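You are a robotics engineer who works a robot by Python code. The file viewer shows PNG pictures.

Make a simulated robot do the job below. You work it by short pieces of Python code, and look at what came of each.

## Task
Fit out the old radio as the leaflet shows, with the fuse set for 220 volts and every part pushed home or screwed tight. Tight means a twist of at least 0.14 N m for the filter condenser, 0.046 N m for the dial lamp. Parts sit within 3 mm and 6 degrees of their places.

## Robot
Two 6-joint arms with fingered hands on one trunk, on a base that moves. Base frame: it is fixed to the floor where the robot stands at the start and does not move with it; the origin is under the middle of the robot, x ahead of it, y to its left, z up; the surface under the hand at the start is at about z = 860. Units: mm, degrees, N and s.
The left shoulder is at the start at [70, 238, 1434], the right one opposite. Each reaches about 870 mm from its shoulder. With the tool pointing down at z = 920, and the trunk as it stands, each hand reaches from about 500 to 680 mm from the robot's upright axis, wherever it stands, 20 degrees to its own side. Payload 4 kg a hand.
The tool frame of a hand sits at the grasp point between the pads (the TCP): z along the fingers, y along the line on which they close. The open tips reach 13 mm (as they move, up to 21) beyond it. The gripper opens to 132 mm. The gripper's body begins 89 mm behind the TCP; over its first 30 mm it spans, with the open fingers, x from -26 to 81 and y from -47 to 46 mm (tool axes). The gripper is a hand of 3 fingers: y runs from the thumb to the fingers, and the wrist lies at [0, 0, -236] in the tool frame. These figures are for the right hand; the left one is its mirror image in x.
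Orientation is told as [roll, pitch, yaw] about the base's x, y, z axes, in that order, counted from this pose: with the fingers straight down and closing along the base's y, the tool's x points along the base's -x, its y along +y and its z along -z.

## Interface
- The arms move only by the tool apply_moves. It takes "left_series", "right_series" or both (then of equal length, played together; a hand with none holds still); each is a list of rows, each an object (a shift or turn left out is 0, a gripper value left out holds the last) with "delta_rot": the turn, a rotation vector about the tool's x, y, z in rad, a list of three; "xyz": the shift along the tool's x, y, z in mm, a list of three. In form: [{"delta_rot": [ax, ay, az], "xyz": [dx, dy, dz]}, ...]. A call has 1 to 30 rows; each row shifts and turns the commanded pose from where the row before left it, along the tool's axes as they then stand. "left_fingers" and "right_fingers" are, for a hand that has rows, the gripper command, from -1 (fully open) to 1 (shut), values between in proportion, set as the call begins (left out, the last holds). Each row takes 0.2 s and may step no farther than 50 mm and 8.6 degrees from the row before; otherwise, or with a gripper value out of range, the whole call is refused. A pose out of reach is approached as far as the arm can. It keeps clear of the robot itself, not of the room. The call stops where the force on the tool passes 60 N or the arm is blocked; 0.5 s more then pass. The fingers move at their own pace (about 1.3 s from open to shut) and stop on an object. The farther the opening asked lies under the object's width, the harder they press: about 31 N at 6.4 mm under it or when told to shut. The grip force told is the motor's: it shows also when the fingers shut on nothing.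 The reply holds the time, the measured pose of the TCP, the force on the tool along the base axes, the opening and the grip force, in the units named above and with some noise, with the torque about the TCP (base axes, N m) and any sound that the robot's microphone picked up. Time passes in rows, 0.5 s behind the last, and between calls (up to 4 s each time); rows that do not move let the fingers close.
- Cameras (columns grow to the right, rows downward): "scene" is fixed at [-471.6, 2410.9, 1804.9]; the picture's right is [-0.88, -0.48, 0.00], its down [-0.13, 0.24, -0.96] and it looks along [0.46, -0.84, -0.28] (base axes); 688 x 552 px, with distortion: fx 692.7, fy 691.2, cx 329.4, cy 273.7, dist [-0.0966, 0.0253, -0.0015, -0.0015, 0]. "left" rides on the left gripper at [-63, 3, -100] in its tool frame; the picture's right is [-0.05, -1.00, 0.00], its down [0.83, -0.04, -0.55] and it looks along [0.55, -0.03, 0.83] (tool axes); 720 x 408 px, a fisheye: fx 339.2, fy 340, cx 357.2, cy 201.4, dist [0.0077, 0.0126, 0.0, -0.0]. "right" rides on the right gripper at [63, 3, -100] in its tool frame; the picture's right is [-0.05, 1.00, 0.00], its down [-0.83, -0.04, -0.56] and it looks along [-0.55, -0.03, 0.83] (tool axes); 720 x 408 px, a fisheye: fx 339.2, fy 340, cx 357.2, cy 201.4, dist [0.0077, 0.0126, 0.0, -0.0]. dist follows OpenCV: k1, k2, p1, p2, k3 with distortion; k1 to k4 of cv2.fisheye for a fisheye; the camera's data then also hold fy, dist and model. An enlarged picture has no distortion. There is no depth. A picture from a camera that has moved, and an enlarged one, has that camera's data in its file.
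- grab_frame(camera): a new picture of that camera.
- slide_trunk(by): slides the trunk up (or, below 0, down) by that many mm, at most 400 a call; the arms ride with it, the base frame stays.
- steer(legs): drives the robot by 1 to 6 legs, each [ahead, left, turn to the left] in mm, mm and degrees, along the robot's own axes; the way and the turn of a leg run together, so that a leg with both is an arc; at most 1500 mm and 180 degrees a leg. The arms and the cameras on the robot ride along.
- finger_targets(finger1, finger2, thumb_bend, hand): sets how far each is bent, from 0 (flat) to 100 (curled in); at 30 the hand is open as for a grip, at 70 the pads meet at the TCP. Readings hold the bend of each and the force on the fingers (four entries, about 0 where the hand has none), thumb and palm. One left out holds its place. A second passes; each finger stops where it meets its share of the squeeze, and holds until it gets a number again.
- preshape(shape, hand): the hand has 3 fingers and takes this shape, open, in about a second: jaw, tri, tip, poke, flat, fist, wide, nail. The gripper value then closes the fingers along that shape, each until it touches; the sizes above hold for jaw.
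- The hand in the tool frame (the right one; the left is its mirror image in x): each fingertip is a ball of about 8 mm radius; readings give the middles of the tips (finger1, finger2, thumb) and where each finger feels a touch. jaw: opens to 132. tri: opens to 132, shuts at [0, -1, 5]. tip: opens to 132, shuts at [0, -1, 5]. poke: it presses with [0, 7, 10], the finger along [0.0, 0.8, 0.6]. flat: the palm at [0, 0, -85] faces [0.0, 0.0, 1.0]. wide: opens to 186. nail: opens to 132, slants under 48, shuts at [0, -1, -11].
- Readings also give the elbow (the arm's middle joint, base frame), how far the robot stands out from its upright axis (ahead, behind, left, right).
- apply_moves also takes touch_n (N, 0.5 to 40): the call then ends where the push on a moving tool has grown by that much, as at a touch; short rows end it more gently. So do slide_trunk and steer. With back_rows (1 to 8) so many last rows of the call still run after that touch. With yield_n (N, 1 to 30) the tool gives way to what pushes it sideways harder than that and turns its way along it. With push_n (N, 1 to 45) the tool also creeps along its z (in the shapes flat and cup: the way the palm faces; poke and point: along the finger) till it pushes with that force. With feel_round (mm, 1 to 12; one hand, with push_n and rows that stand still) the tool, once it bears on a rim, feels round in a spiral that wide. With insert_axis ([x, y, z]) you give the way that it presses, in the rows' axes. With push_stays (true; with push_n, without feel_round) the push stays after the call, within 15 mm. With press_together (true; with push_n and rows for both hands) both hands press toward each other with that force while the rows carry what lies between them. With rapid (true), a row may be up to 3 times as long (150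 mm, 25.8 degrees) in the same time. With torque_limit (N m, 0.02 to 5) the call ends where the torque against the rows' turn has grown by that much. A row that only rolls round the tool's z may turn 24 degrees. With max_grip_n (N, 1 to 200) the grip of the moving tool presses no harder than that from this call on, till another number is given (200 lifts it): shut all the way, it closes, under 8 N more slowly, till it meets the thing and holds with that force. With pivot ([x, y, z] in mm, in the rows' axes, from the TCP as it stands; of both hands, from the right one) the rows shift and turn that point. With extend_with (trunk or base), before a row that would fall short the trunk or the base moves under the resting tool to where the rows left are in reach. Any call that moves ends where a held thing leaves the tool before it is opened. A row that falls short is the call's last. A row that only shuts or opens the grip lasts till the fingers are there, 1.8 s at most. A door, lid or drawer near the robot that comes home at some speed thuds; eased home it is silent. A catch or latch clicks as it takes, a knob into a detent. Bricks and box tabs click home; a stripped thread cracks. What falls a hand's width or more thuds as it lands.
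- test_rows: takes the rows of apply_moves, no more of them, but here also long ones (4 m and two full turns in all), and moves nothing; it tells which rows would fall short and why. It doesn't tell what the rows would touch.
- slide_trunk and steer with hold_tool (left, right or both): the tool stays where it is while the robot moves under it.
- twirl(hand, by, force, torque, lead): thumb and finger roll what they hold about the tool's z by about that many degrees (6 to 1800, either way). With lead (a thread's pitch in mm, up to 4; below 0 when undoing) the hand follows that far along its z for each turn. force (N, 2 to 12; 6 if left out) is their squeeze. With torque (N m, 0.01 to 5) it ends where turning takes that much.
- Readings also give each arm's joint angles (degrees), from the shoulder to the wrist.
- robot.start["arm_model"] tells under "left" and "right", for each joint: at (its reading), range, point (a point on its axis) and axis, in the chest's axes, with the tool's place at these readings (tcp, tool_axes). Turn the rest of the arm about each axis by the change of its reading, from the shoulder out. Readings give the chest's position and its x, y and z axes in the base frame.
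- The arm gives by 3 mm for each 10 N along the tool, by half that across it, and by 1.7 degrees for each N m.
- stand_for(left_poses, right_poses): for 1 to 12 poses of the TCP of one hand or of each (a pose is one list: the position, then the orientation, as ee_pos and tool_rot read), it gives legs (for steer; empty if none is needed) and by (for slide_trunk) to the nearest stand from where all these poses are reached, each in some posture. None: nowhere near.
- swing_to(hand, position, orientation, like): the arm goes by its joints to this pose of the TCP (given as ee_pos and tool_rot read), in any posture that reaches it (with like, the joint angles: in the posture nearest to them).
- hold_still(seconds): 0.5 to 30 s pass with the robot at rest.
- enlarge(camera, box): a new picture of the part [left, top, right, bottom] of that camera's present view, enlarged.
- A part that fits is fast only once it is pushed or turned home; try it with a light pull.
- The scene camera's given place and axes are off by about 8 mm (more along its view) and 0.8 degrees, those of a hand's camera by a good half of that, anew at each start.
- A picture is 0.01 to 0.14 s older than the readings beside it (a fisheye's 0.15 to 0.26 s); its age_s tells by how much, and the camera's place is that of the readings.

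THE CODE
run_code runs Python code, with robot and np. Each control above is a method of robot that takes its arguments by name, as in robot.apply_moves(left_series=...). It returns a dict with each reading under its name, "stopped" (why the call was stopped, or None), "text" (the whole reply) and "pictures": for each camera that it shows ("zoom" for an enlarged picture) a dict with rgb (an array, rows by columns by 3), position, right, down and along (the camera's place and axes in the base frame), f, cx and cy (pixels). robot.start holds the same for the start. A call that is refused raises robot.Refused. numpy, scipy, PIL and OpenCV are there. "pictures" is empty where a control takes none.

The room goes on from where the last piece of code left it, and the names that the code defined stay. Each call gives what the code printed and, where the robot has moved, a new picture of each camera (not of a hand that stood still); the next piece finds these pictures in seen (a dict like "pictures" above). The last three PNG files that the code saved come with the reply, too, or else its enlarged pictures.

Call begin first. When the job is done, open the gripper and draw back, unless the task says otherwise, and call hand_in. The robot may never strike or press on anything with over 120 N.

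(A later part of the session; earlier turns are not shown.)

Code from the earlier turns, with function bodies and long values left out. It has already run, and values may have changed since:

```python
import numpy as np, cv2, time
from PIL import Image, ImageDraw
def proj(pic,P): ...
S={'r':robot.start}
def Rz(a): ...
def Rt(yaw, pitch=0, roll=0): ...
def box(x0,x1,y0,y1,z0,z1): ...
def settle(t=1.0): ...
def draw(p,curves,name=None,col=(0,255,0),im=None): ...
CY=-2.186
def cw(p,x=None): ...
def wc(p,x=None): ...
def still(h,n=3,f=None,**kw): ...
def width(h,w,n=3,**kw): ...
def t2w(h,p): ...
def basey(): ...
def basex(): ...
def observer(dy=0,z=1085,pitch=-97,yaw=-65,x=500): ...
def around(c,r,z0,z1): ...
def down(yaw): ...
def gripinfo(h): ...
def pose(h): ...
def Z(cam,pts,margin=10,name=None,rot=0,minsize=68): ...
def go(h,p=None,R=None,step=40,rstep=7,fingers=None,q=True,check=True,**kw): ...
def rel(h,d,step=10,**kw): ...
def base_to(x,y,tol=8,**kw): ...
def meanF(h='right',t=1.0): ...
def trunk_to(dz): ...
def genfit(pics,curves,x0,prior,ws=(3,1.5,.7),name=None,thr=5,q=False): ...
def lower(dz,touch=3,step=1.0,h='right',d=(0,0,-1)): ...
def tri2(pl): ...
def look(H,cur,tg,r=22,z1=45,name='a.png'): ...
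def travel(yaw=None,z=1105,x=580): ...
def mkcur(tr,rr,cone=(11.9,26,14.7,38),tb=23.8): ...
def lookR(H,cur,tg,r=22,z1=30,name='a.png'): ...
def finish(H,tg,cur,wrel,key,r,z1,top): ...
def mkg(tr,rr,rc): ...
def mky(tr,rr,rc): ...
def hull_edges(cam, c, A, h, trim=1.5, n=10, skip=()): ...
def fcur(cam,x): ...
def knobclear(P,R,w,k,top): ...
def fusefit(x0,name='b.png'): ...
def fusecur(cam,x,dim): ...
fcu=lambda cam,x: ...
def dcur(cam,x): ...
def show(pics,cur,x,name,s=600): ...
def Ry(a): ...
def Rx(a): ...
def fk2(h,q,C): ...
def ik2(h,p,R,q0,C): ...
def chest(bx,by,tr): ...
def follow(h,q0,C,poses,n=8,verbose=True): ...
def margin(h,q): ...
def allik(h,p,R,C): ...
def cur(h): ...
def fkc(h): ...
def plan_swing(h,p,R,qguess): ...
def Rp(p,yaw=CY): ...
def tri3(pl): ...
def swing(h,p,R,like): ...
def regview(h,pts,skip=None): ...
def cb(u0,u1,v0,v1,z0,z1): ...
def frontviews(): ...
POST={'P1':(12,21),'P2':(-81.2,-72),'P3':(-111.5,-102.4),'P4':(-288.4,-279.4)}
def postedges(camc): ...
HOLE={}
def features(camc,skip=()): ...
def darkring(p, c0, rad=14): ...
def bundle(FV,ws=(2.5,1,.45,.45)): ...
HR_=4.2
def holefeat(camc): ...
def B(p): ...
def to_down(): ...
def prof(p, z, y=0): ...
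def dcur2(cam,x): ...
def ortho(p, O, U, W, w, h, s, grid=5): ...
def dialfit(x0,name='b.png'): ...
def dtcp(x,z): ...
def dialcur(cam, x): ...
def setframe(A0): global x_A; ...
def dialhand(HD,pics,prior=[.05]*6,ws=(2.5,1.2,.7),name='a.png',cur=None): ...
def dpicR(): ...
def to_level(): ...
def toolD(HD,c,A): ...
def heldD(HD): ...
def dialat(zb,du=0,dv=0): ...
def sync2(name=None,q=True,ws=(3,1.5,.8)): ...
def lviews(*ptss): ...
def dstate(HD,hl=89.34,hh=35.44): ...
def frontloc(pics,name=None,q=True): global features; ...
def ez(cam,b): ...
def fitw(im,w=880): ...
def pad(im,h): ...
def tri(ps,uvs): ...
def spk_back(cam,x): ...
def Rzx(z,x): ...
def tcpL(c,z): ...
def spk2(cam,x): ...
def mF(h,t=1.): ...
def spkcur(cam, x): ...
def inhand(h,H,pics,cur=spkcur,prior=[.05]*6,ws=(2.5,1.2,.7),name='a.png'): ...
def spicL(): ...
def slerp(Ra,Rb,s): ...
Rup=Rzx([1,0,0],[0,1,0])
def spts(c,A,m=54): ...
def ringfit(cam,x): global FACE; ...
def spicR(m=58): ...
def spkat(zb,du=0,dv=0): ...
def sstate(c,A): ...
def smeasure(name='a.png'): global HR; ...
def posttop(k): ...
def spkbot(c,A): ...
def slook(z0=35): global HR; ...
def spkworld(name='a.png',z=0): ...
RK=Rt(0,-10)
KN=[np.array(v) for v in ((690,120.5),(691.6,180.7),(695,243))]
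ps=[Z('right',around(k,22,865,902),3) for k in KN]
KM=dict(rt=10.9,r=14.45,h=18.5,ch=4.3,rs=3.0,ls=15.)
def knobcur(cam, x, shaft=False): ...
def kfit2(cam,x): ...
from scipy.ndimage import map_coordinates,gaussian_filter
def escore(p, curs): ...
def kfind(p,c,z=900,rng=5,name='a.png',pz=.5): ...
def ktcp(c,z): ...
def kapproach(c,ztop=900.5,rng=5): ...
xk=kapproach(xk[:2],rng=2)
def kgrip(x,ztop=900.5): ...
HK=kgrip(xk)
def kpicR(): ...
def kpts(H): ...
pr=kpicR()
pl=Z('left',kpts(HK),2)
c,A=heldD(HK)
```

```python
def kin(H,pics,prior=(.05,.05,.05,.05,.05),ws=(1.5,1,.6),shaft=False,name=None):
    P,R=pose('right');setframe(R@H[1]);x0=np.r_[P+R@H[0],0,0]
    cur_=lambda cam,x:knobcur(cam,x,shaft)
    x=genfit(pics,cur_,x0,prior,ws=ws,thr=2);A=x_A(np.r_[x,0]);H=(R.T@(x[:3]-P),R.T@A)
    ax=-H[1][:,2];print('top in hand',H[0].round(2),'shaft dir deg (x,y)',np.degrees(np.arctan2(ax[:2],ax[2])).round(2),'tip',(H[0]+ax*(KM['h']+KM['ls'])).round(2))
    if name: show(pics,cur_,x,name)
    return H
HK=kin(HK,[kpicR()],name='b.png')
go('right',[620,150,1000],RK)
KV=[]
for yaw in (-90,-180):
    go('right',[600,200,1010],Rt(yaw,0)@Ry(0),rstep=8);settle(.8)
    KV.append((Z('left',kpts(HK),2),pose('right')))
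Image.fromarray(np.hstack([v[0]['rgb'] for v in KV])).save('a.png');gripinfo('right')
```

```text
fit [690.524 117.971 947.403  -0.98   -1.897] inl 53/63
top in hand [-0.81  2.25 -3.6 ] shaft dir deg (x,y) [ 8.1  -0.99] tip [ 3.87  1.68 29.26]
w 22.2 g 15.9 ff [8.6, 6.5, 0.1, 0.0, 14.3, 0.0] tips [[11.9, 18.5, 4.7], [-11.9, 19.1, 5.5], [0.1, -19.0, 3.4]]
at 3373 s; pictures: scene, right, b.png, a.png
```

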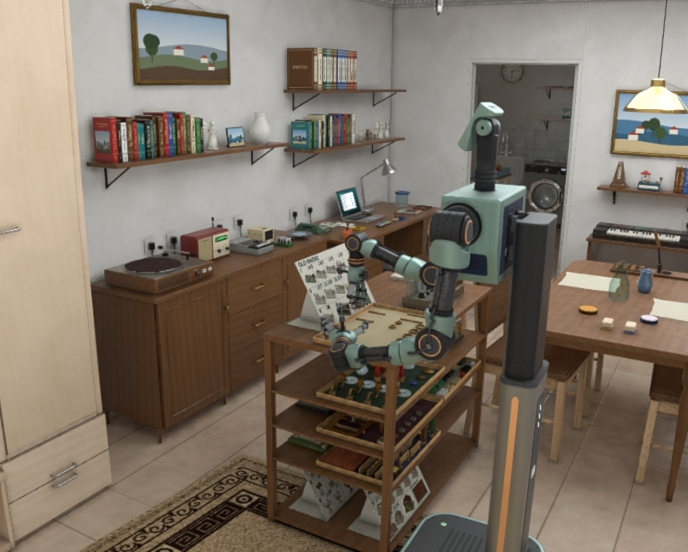

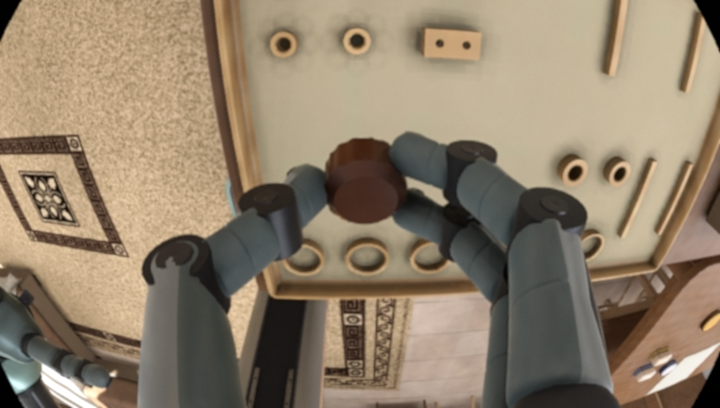

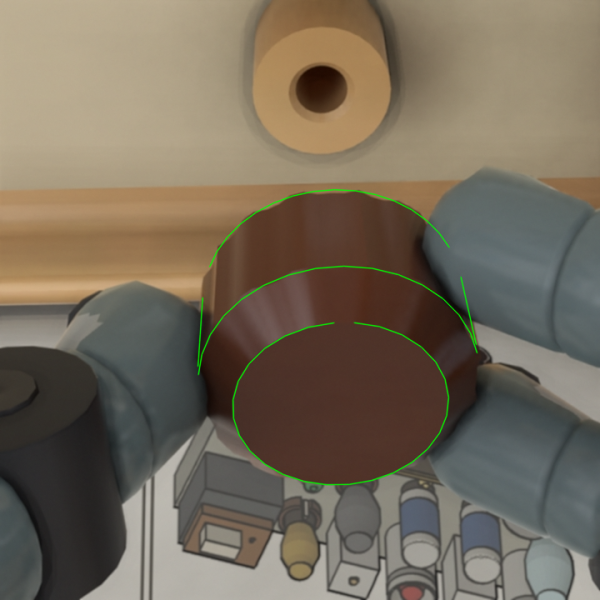

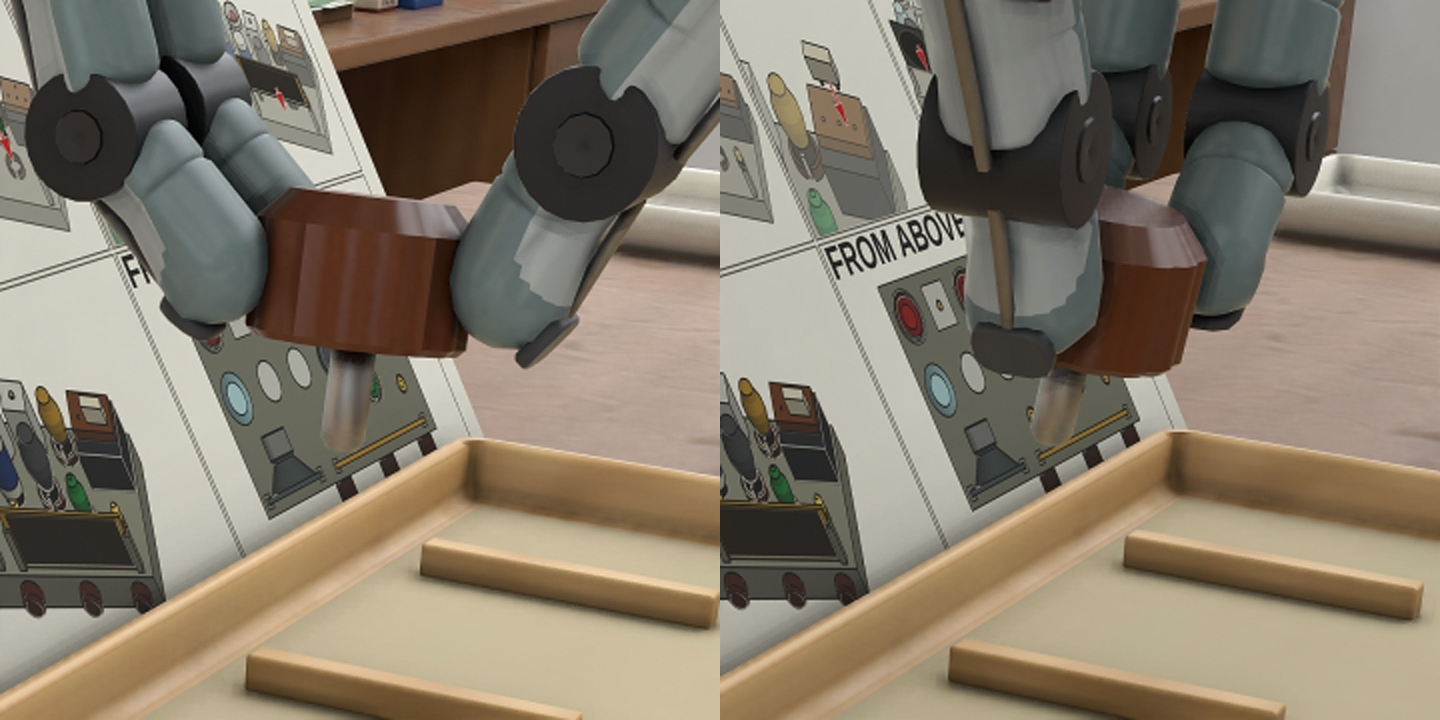

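```python
def totool(p,PR):
    P,R=PR;q={k:v for k,v in p.items()};q['position']=R.T@(p['position']-P)
    for k in ('right','down','along'): q[k]=R.T@p[k]
    return q
def kjoint(H,views,fitshape=False,name='a.png'):
    pr=totool(kpicR(),pose('right'));vs=[totool(*v) for v in views];setframe(H[1])
    # coarse shift of each side view
    offs=[]
    for v in vs:
        best=max((escore(v,knobcur(v['position'],np.r_[H[0]+a*v['right']+b*v['down'],0,0],True)),a,b) for a in np.arange(-5,5.1,.5) for b in np.arange(-5,5.1,.5))
        offs+=[best[1],best[2]]
    pics=[pr]+vs
    def cur_(cam,x):
        if fitshape: KM.update(rs=x[-1])
        for i,v in enumerate(vs):
            if np.allclose(cam,v['position']):
                return knobcur(cam,np.r_[x[:3]+x[5+2*i]*v['right']+x[6+2*i]*v['down'],x[3:5]],True)
        return knobcur(cam,x[:5])
    x0=np.r_[H[0],0,0,offs,[3.]*fitshape]
    x=genfit(pics,cur_,x0,[.05]*len(x0),ws=(1.2,.8,.5),thr=2);H=(x[:3],x_A(np.r_[x[:5],0]))
    ax=-H[1][:,2];print('top in hand',H[0].round(2),'shaft dir deg (x,y)',np.degrees(np.arctan2(ax[:2],ax[2])).round(2),'tip',(H[0]+ax*(KM['h']+KM['ls'])).round(2))
    ims=[]
    for i,p in enumerate(pics):
        cs=[P for P,Po in cur_(p['position'],x)]
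        if i: o=x[:3]+x[3+2*i]*p['right']+x[4+2*i]*p['down'];t=o+ax*(KM['h']+KM['ls']);cs.append(np.array([t-p['right']*3,t+p['right']*3]))
        ims.append(cv2.resize(draw(p,cs),(600,600),interpolation=cv2.INTER_AREA))
    Image.fromarray(np.hstack(ims)).save(name);return H
HK=kjoint(HK,KV,True)
```

```text
fit [-0.906  2.012 -4.055  0.317  1.088 -0.315  0.522  0.879  1.234  3.034] inl 157/189
top in hand [-0.91  2.01 -4.06] shaft dir deg (x,y) [ 9.19 -0.67] tip [ 4.4   1.63 28.72]
at 3373 s; pictures: a.png
```

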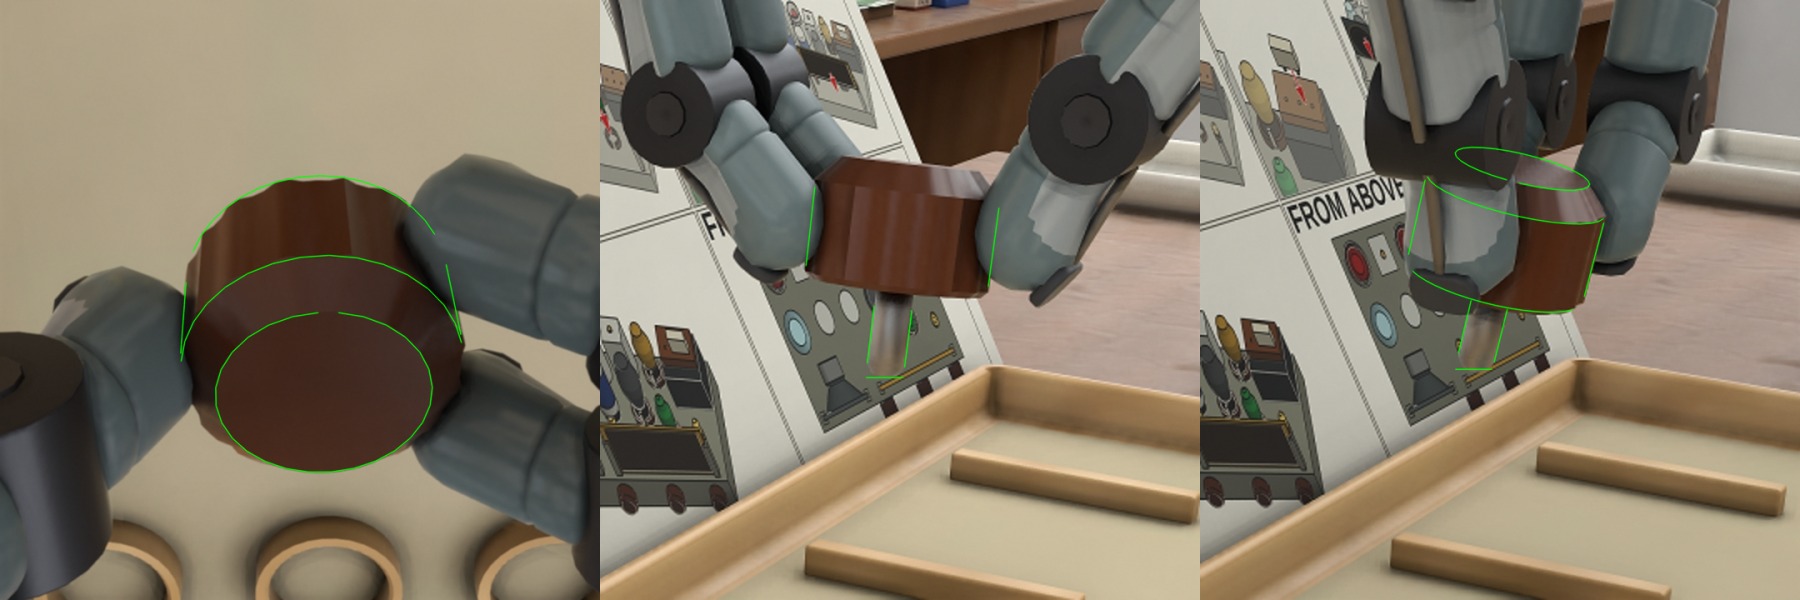

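```python
KM.update(rs=3.0,ls=14.7)
def kcarry(y):
    go('right',[basex()+570,basey()-290,1040],down(-90));trunk_to(50)
    base_to(-58,basey());travel(-90)
    to_level()
    go('right',B([390,-510,1055]),Rp(90,0),step=15)
    go('right',B([385,-510,1050]),slerp(Rup,Rzx([1,0,0],[0,0,1]),.5));go('right',B([380,-510,1045]),Rzx([1,0,0],[0,0,1]))
    gripinfo('right')
    base_to(-58,y)
kcarry(-280)
HK=kin(HK,[kpicR()],name='b.png');print(S['r']['right_joint angles'])
```

```text
base [-58.2, 424.3, 0.2]
swung [425.5, 125.0, 1056.5] [90.1, 0.1, -90.1] [-25.8, 10.9, 0.0, 95.7, 14.1, 20.3, -3.4]
w 22.2 g 16.5 ff [8.6, 8.6, 0.0, 0.0, 14.6, 0.0] tips [[11.9, 18.5, 4.7], [-12.5, 18.7, 4.3], [0.1, -19.0, 3.4]]
base [-67.4, -266.7, -0.7]
fit [ 362.476 -576.369 1042.698    0.246   -3.302] inl 60/69
top in hand [-0.71  2.13 -3.79] shaft dir deg (x,y) [ 5.89 -0.42] tip [ 2.67  1.89 28.94]
[-32.4, 11.2, 0.0, 97.7, 14.2, 24.8, 86.4]
at 3401 s; pictures: scene, right, left, b.png
```

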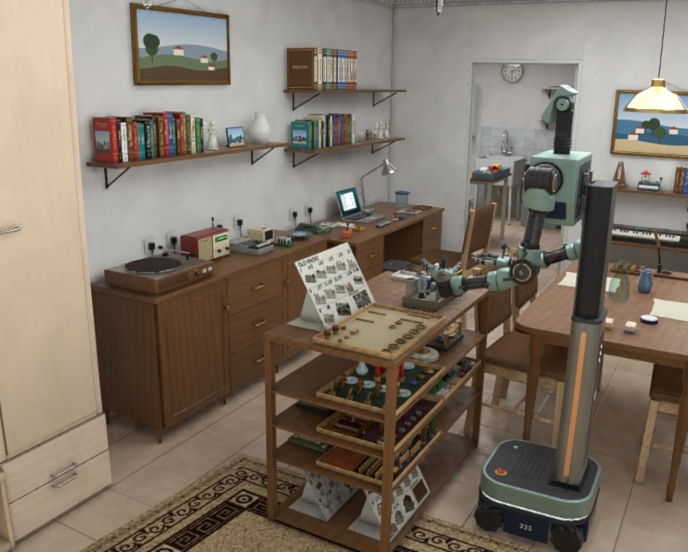

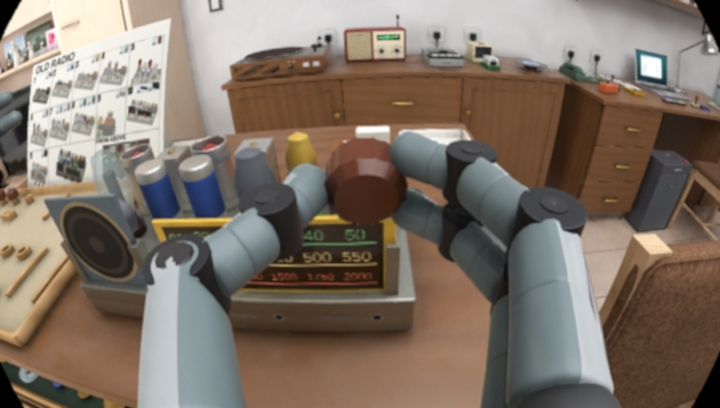

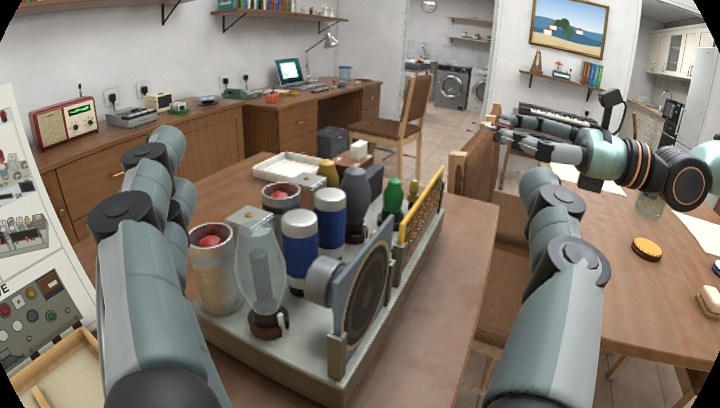

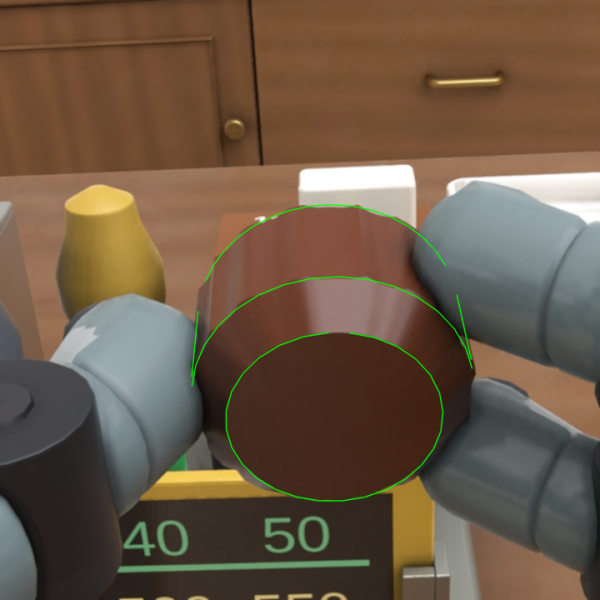

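```python
UX=Rz(CY)@np.array([1.,0,0]);VX=Rz(CY)@np.array([0,1.,0])
def ktool(H,tip):
    # tool pose that puts the shaft tip at `tip`, shaft along +u, camera up
    ax=-H[1][:,2];t=H[0]+ax*(KM['h']+KM['ls'])
    ex=np.array([1.,0,0]);ex=ex-ax*(ex@ax);ex/=np.linalg.norm(ex)
    Bt=np.c_[ax,ex,np.cross(ax,ex)];Bw=np.c_[UX,[0,0,1.],np.cross(UX,[0,0,1.])]
    R=Bw@Bt.T;return np.array(tip)-R@t,R
def ktip(H): c,A=heldD(H);return c-A[:,2]*(KM['h']+KM['ls'])
def hole(k,du=0,dv=0,dz=0): return cw(HOLE[k]+np.array([du,dv,dz]))
print(HOLE)
observer(dy=-80,x=500)
p_,R_=ktool(HK,hole('k3',-30,0,25));print(p_)
qR,_=cur('right');follow('right',qR,fkc('right'),[(p_,R_),(ktool(HK,hole('k3',15))[0],R_)])
go('right',p_+[0,0,60],R_,step=15);go('right',p_,R_,step=8,touch_n=3);settle(.8)
HK=kin(HK,[kpicR()],name='b.png')
pl=lviews(cb(-210,-135,-290,-255,-35,25))[0]
c,A=heldD(HK);setframe(A)
an=np.linspace(0,2*np.pi,25);ring=lambda k,r=4.2:cw(HOLE[k]+r*np.c_[0*an,np.cos(an),np.sin(an)])
pr=Z('right',cb(-144,-143,-300,-180,-44,10),2)
Image.fromarray(np.hstack([draw(pl,[P for P,Po in knobcur(pl['position'],np.r_[c,0,0],True)]+[ring('k3')]),draw(pr,[ring('k3'),ring('k2'),cw(posttop('P4'))])])).save('a.png')
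```

```text
{'k1': array([-143.23 , -107.789,  -19.778]), 'k2': array([-143.23 , -192.473,  -19.778]), 'k3': array([-143.23 , -272.337,  -19.778])}
[ 371.844 -577.544  909.637]
q [-18.   6.   0.  65.   6.  37.  92.] err 0.0 minwrist 26 elbow [  -5. -255. 1171.]
q [-6.  5.  0. 48.  4. 42. 94.] err 0.0 minwrist 38 elbow [  62. -251. 1162.]
fit [ 368.165 -579.099  909.358   -0.607   -0.049] inl 55/67
top in hand [-1.01  2.14 -3.26] shaft dir deg (x,y) [ 5.84 -1.03] tip [ 2.33  1.55 29.46]
at 3409 s; pictures: scene, right, left, b.png, a.png
```

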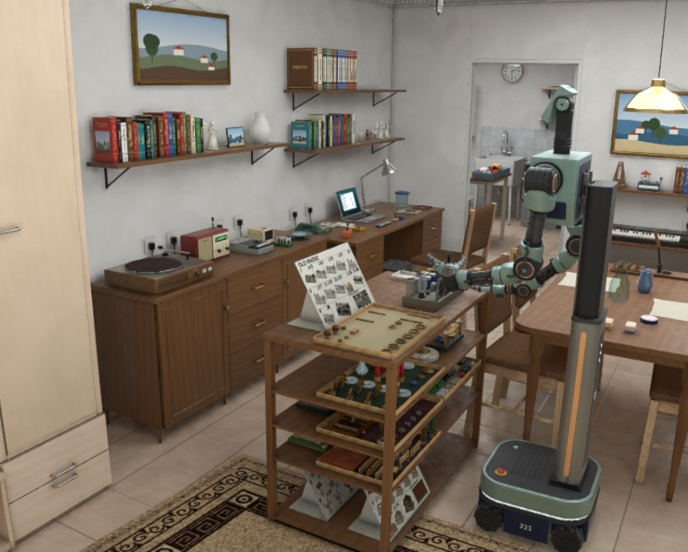

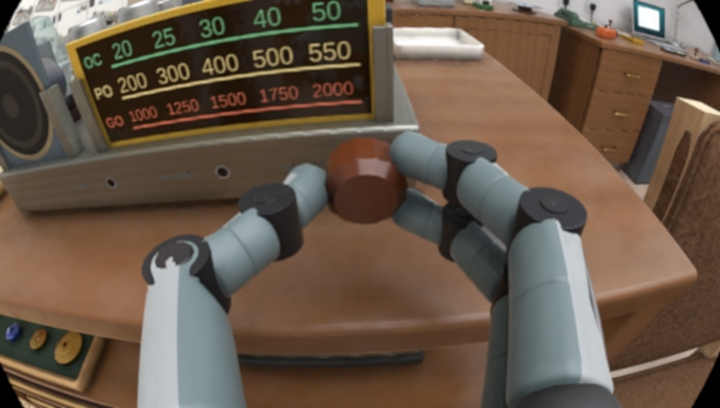

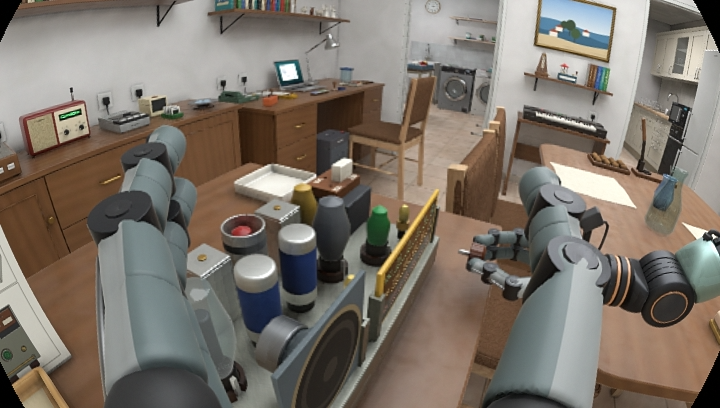

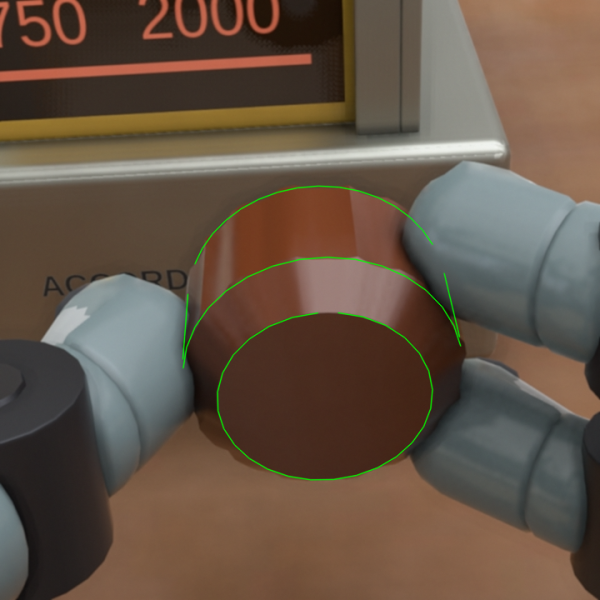

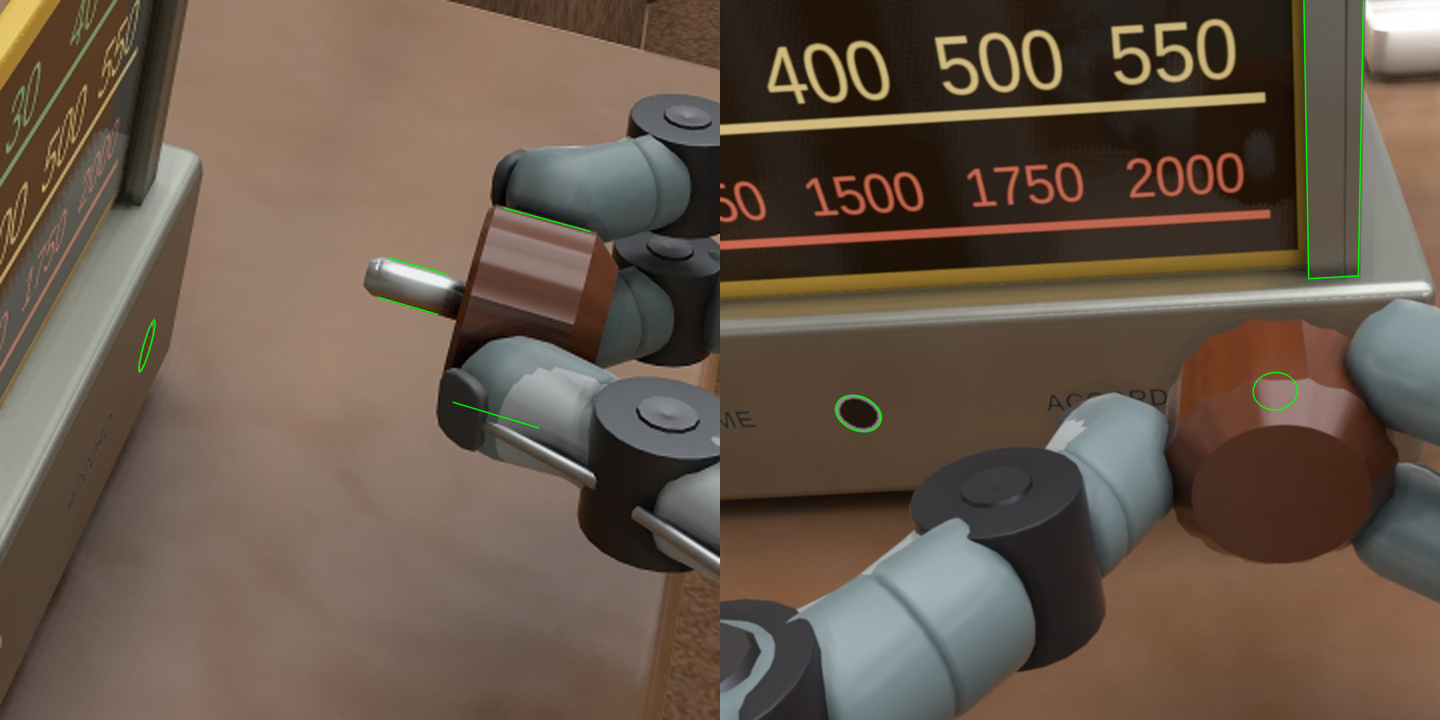

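```python
HK=kjoint(HK,[(pl,pose('right'))],name='b.png')
p_,R_=ktool(HK,hole('k3',-20,0,10));go('right',p_,R_,step=4,rstep=1,touch_n=3)
p_,R_=ktool(HK,hole('k3',-20,0,0));r=go('right',p_,R_,step=1,rstep=1,touch_n=2);settle(.8);print(meanF())
def kcheck(k,name='a.png'):
    global HK
    v=HOLE[k][1]
    ws=[w for w in [Z('right',cb(-144,-126,v-35,v+12,-30,30),2),Z('right',cb(-144,-126,v+40,v+100,-30,30),2),Z('right',cb(-144,-126,v-100,v-40,-30,30),2)] if w is not None]
    pl=lviews(cb(-200,-135,v-18,v+18,-38,5))[0]
    PR=pose('right');HK=kjoint(HK,[(pl,PR)],name='b.png')
    t=ktip(HK);print('tip - hole by arm pose',(wc(t)-HOLE[k]).round(2))
    # what the left camera sees
    c,A=heldD(HK);setframe(A)
    cur_=lambda cam,x:knobcur(cam,np.r_[c+x[0]*pl['right']+x[1]*pl['down'],0,0],True)
    xs_=genfit([pl],cur_,[0,0],[.02,.02],ws=(2.5,1.2,.6),thr=2,q=True);d=xs_[0]*pl['right']+xs_[1]*pl['down'];print('left camera shift (u,v,z)',(d@Rz(CY)).round(2),'view dir',(pl['along']@Rz(CY)).round(2))
    for kk in HOLE:
        for w in ws:
            uv=proj(w,cw(HOLE[kk])[None])[0]
            if (uv>40).all() and (uv<680).all():
                cur2=lambda cam,x:[(lambda P,o:(cw(P),cw(P+o)))(HOLE[kk]+[0,x[0],x[1]]+HR_*np.c_[0*an,np.cos(an),np.sin(an)],np.c_[0*an,np.cos(an),np.sin(an)])]
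                xh=genfit([w],cur2,[0,0],[.02,.02],ws=(1.5,.8,.5),thr=3,q=True);print('   right camera: ring',kk,'dv,dz',xh.round(2))
    ims=[draw(pl,[P for P,Po in knobcur(pl['position'],np.r_[c,0,0],True)]+[ring(k)])]+[draw(w,[ring(kk) for kk in HOLE]+[cw(posttop(q)) for q in POST]) for w in ws[:2]]
    Image.fromarray(np.hstack([cv2.resize(i,(600,600),interpolation=cv2.INTER_AREA) for i in ims])).save(name)
kcheck('k3')
```

```text
fit [-1.008  2.133 -3.274  0.031  0.001  2.385  0.731] inl 76/95
top in hand [-1.01  2.13 -3.27] shaft dir deg (x,y) [ 5.84 -1.  ] tip [ 2.34  1.56 29.45]
[-0.07 -0.02  0.12]
fit [-0.763  2.149 -3.655  0.49   0.199 -0.605  1.25 ] inl 72/95
top in hand [-0.76  2.15 -3.66] shaft dir deg (x,y) [ 6.04 -0.5 ] tip [ 2.7   1.86 29.06]
tip - hole by arm pose [-20.06  -0.22   0.22]
left camera shift (u,v,z) [ 0.24  0.97 -1.54] view dir [ 0.37 -0.81 -0.45]
   right camera: ring k2 dv,dz [-0.85 -0.26]
   right camera: ring k3 dv,dz [-1.33 -0.16]
at 3414 s; pictures: scene, right, b.png, a.png
```

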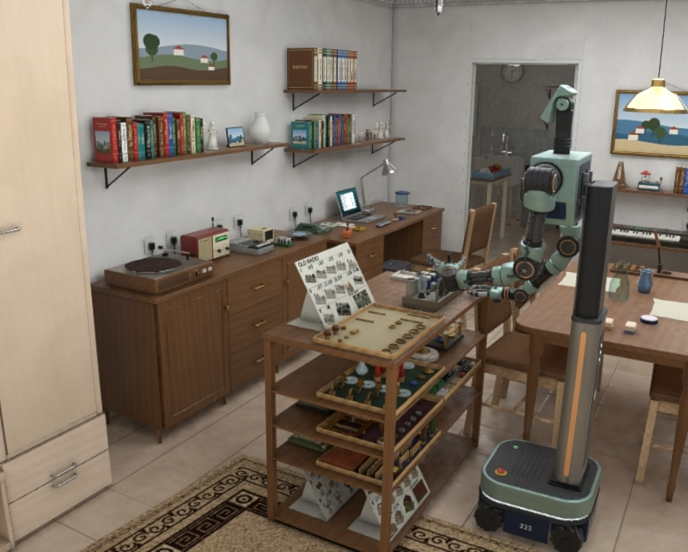

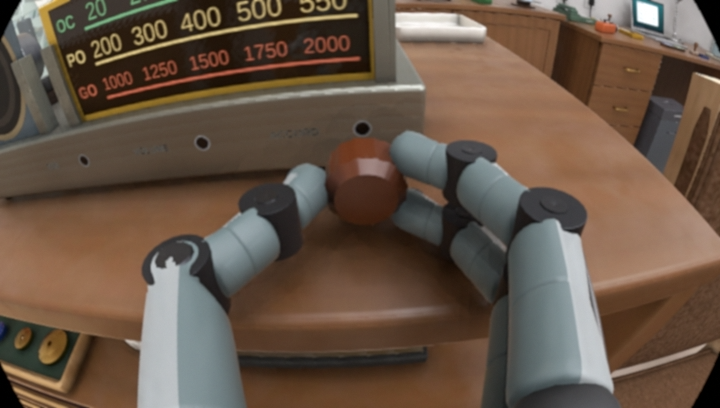

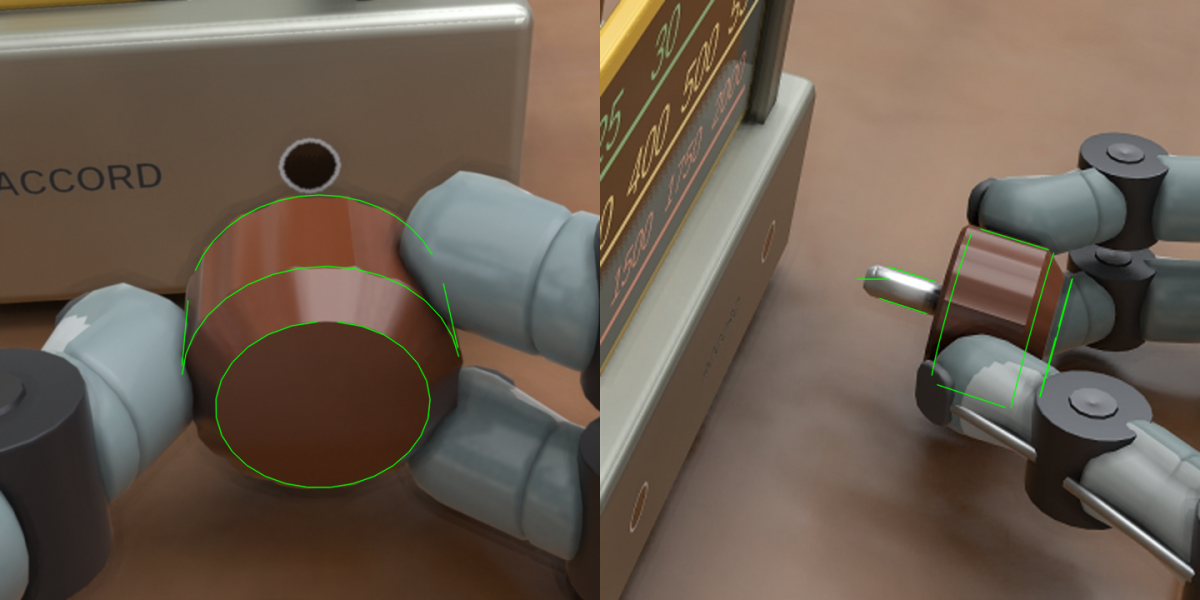

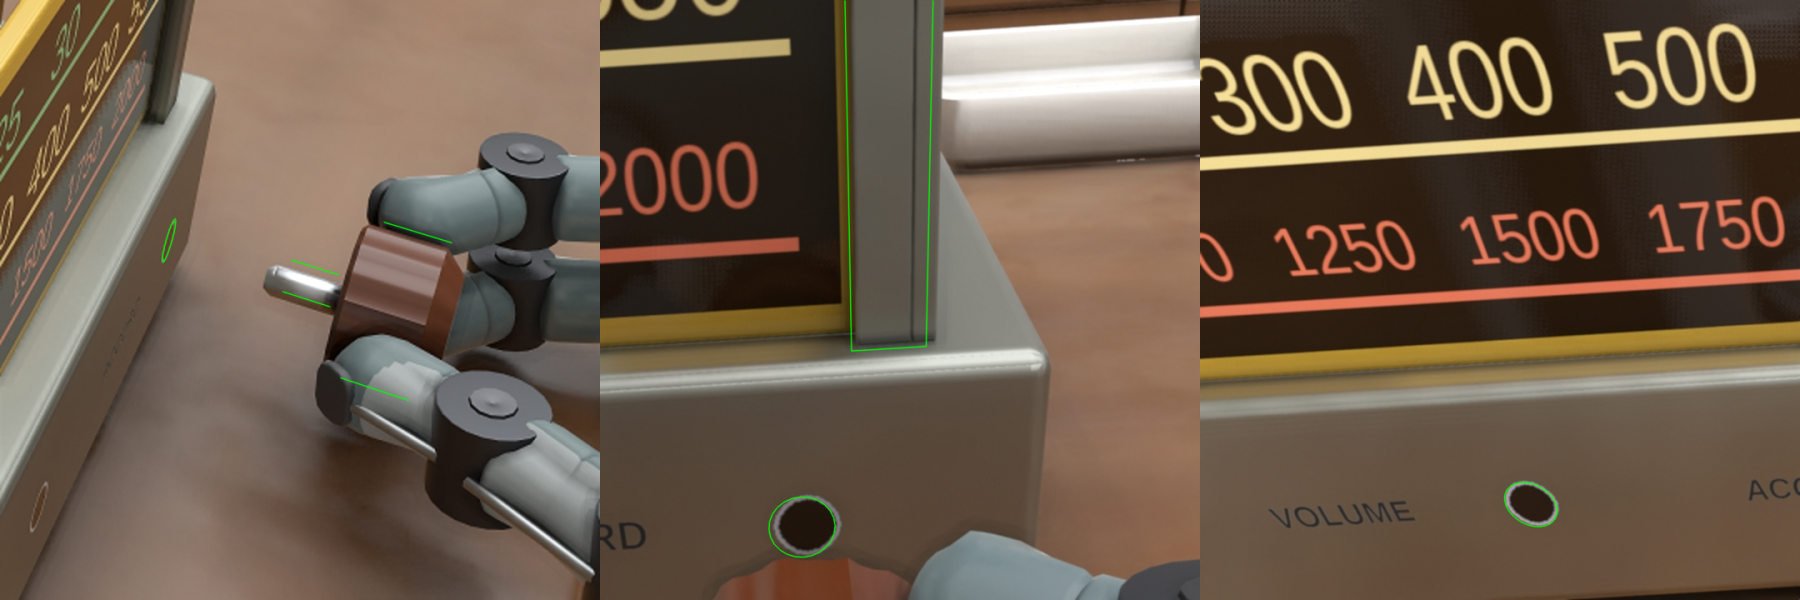

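```python
p_,R_=ktool(HK,hole('k3',-4,-.7,1.0));r=go('right',p_,R_,step=1.5,rstep=1,touch_n=2);settle(.8);print(meanF())
def kside(k,name='a.png'):
    v=HOLE[k][1];pl=lviews(cb(-175,-138,v-8,v+8,-32,-8))[0]
    c,A=heldD(HK);setframe(A)
    print('tip - hole by arm pose',(wc(ktip(HK))-HOLE[k]).round(2))
    axl=cw(HOLE[k]+np.array([[0,0,0],[-45,0,0]]))
    Image.fromarray(np.hstack([pl['rgb'],draw(pl,[P for P,Po in knobcur(pl['position'],np.r_[c,0,0],True)]+[ring(k),axl])])).save(name)
kside('k3')
```

```text
[-0.37  0.12 -0.34]
tip - hole by arm pose [-4.05 -0.86  1.03]
at 3419 s; pictures: scene, right, a.png
```

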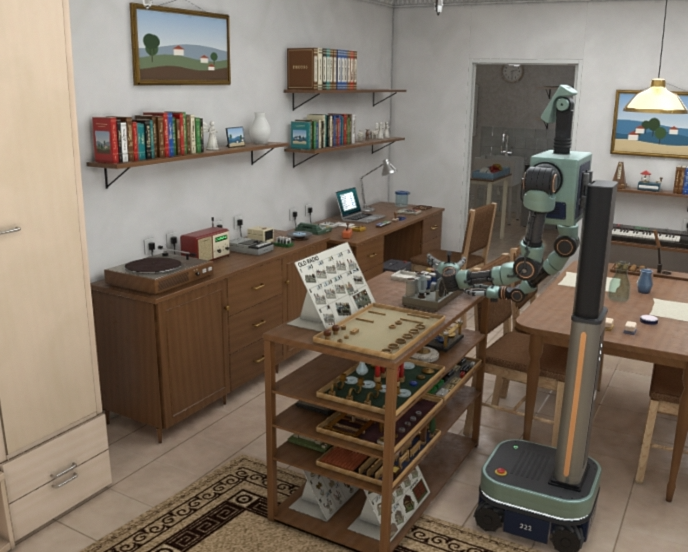

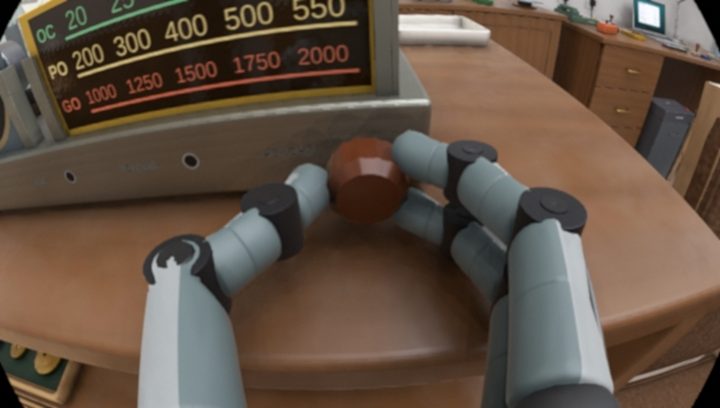

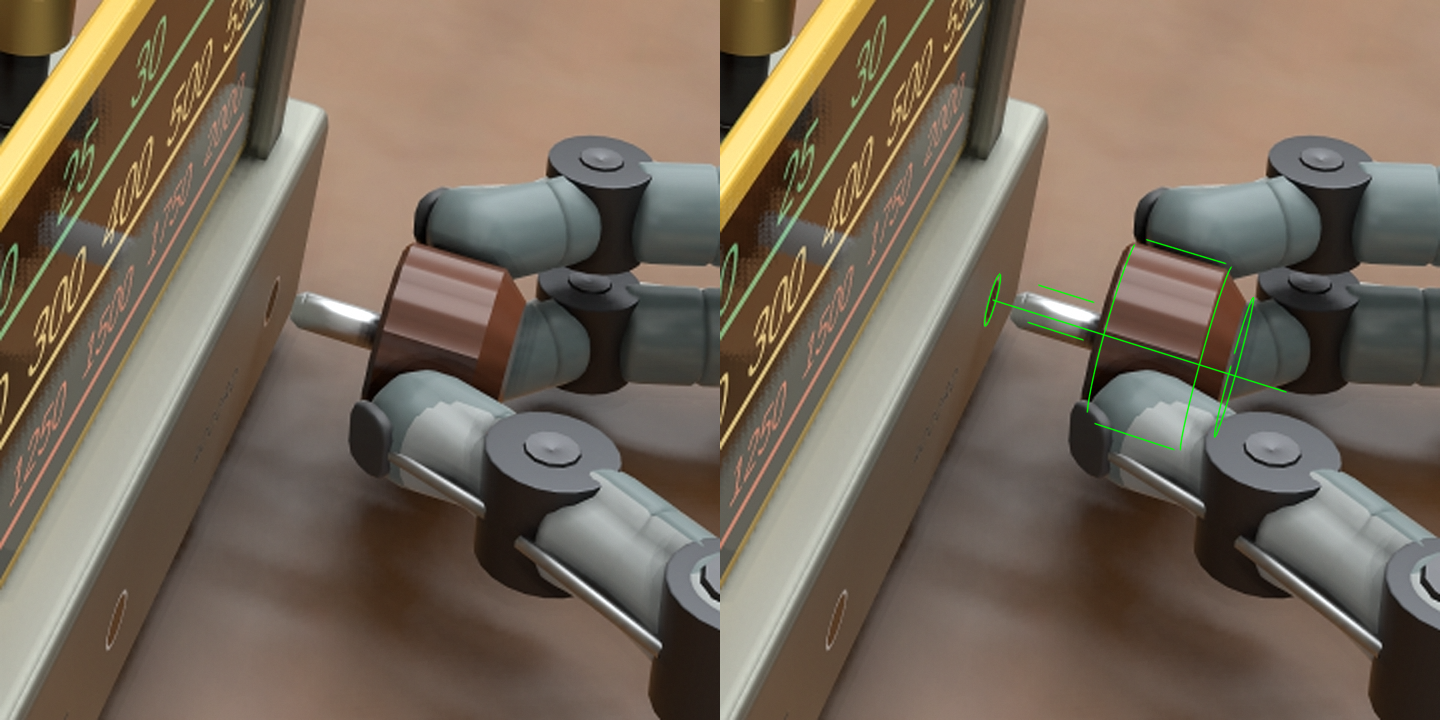

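```python
rel('right',[0,0,.4],check=False)
def kfeed(k,n,fmax=4,step=1.):
    for i in range(n):
        r=rel('right',UX*step,check=False);t=r['text'];F=meanF(t=.5);t+=S['r']['text'];Fc=F@Rz(CY)
        print(i,Fc.round(1),'depth %.1f'%(wc(ktip(HK))-HOLE[k])[0],S['r']['right_width'])
        if 'snap' in t or 'click' in t: return 'snap'
        if -Fc[0]>fmax: return 'force'
        if np.hypot(Fc[1],Fc[2])>1.3: rel('right',np.clip(np.array([0,F[1],F[2]])*.25,-.6,.6),check=False)
print(kfeed('k3',14));kside('k3')
```

```text
0 [ 0.2  0.3 -0.2] depth -3.1 21.7
1 [-0.1 -0.2 -0.3] depth -2.3 21.7
2 [ 0.   0.2 -0.2] depth -1.3 21.7
3 [ 0.1  0.1 -0.2] depth -0.4 21.7
4 [-0.3 -0.  -0.2] depth 0.6 21.7
5 [-0.9  0.8 -0.2] depth 1.6 21.7
6 [-0.6  0.8 -1.3] depth 2.7 21.1
7 [-0.5  1.  -0.3] depth 3.6 21.1
8 [-0.1 -0.  -0.2] depth 4.6 21.1
9 [-0.  -0.3 -0. ] depth 5.6 21.1
10 [ 0.1  0.  -0.3] depth 6.7 21.1
11 [ 0.2  0.4 -0.2] depth 7.8 21.1
12 [-0.1  0.2  0. ] depth 8.8 21.6
13 [-0.4  0.3 -0.9] depth 9.7 21.6
None
tip - hole by arm pose [ 9.69 -0.79  0.98]
at 3437 s; pictures: scene, right, a.png
```

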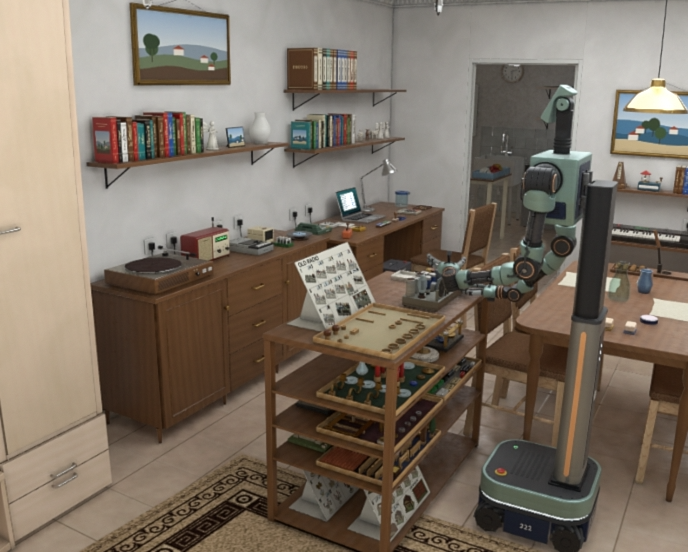

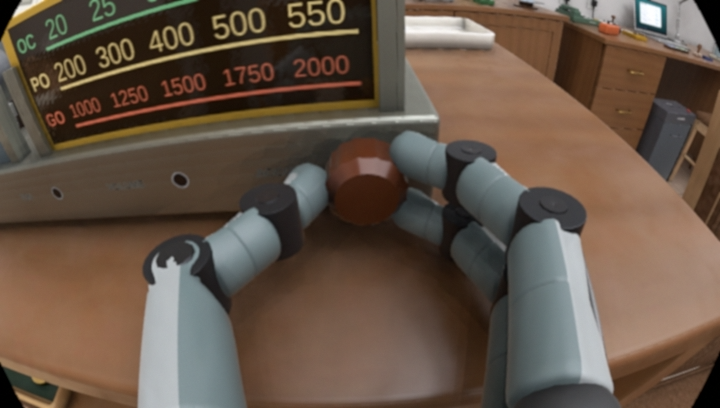

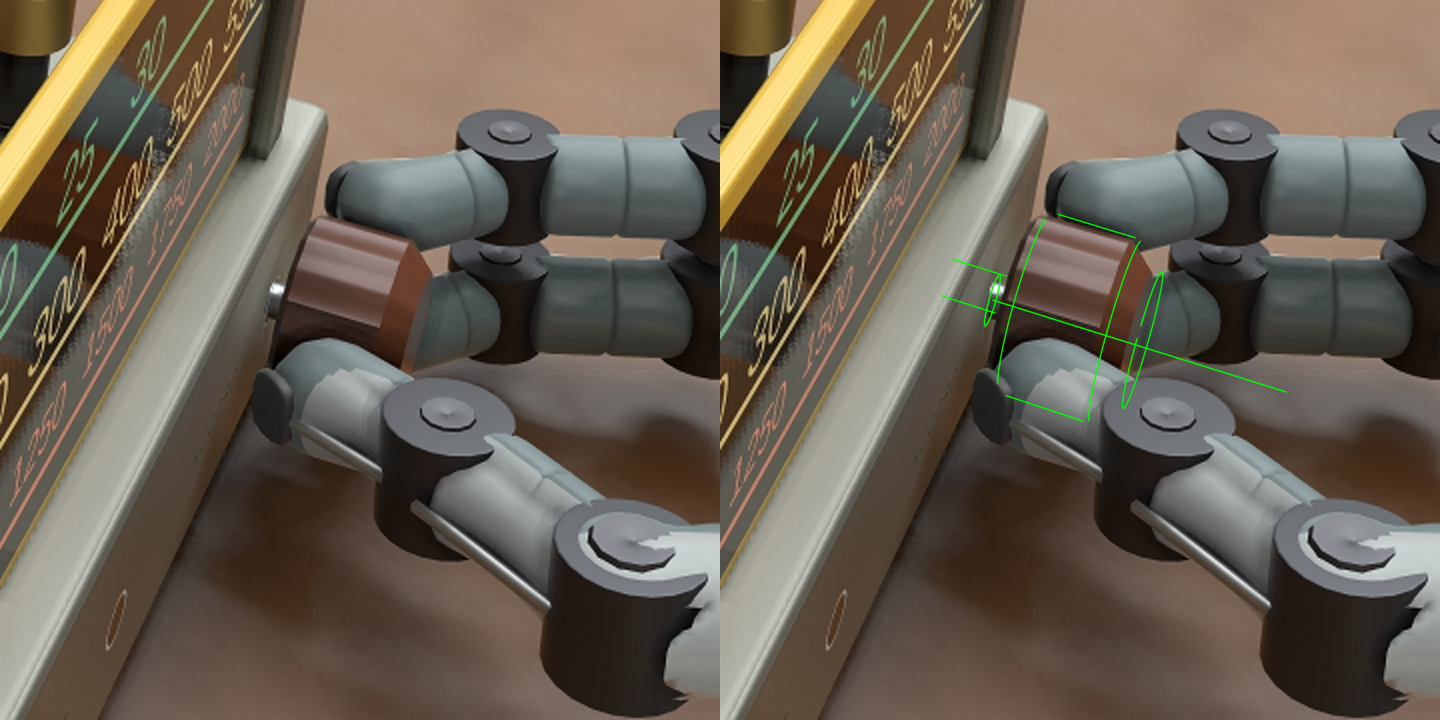

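```python
print(kfeed('k3',9,fmax=7));kside('k3');gripinfo('right');print(S['r']['right_touch'])
```

```text
0 [-0.3  0.5 -0.9] depth 10.6 21.6
1 [-0.1 -0.2 -0.4] depth 11.6 21.6
2 [-0.3  0.7 -0.1] depth 12.7 21.6
3 [-0.3  0.5 -0.2] depth 13.7 21.6
4 [-2.4  0.2  0.7] depth 14.7 21.7
5 [-3.3  0.  -1. ] depth 15.5 21.7
6 [-5.4  0.5  0.7] depth 12.9 21.6
7 [-6.7 -0.4  1.6] depth 13.8 22.1
8 [-8.6  0.7 -0.1] depth 14.6 22.0
force
tip - hole by arm pose [14.6  -1.49  0.9 ]
w 22.0 g 16.7 ff [16.4, 8.1, 0.0, 0.1, 16.9, 0.0] tips [[11.9, 18.8, 5.4], [-11.8, 19.0, 5.3], [0.1, -18.5, 4.2]]
[[11.0, 16.7, 7.8], [-9.3, 14.2, 4.5], [1.0, -12.8, 4.7]]
at 3449 s; pictures: scene, right, a.png
```

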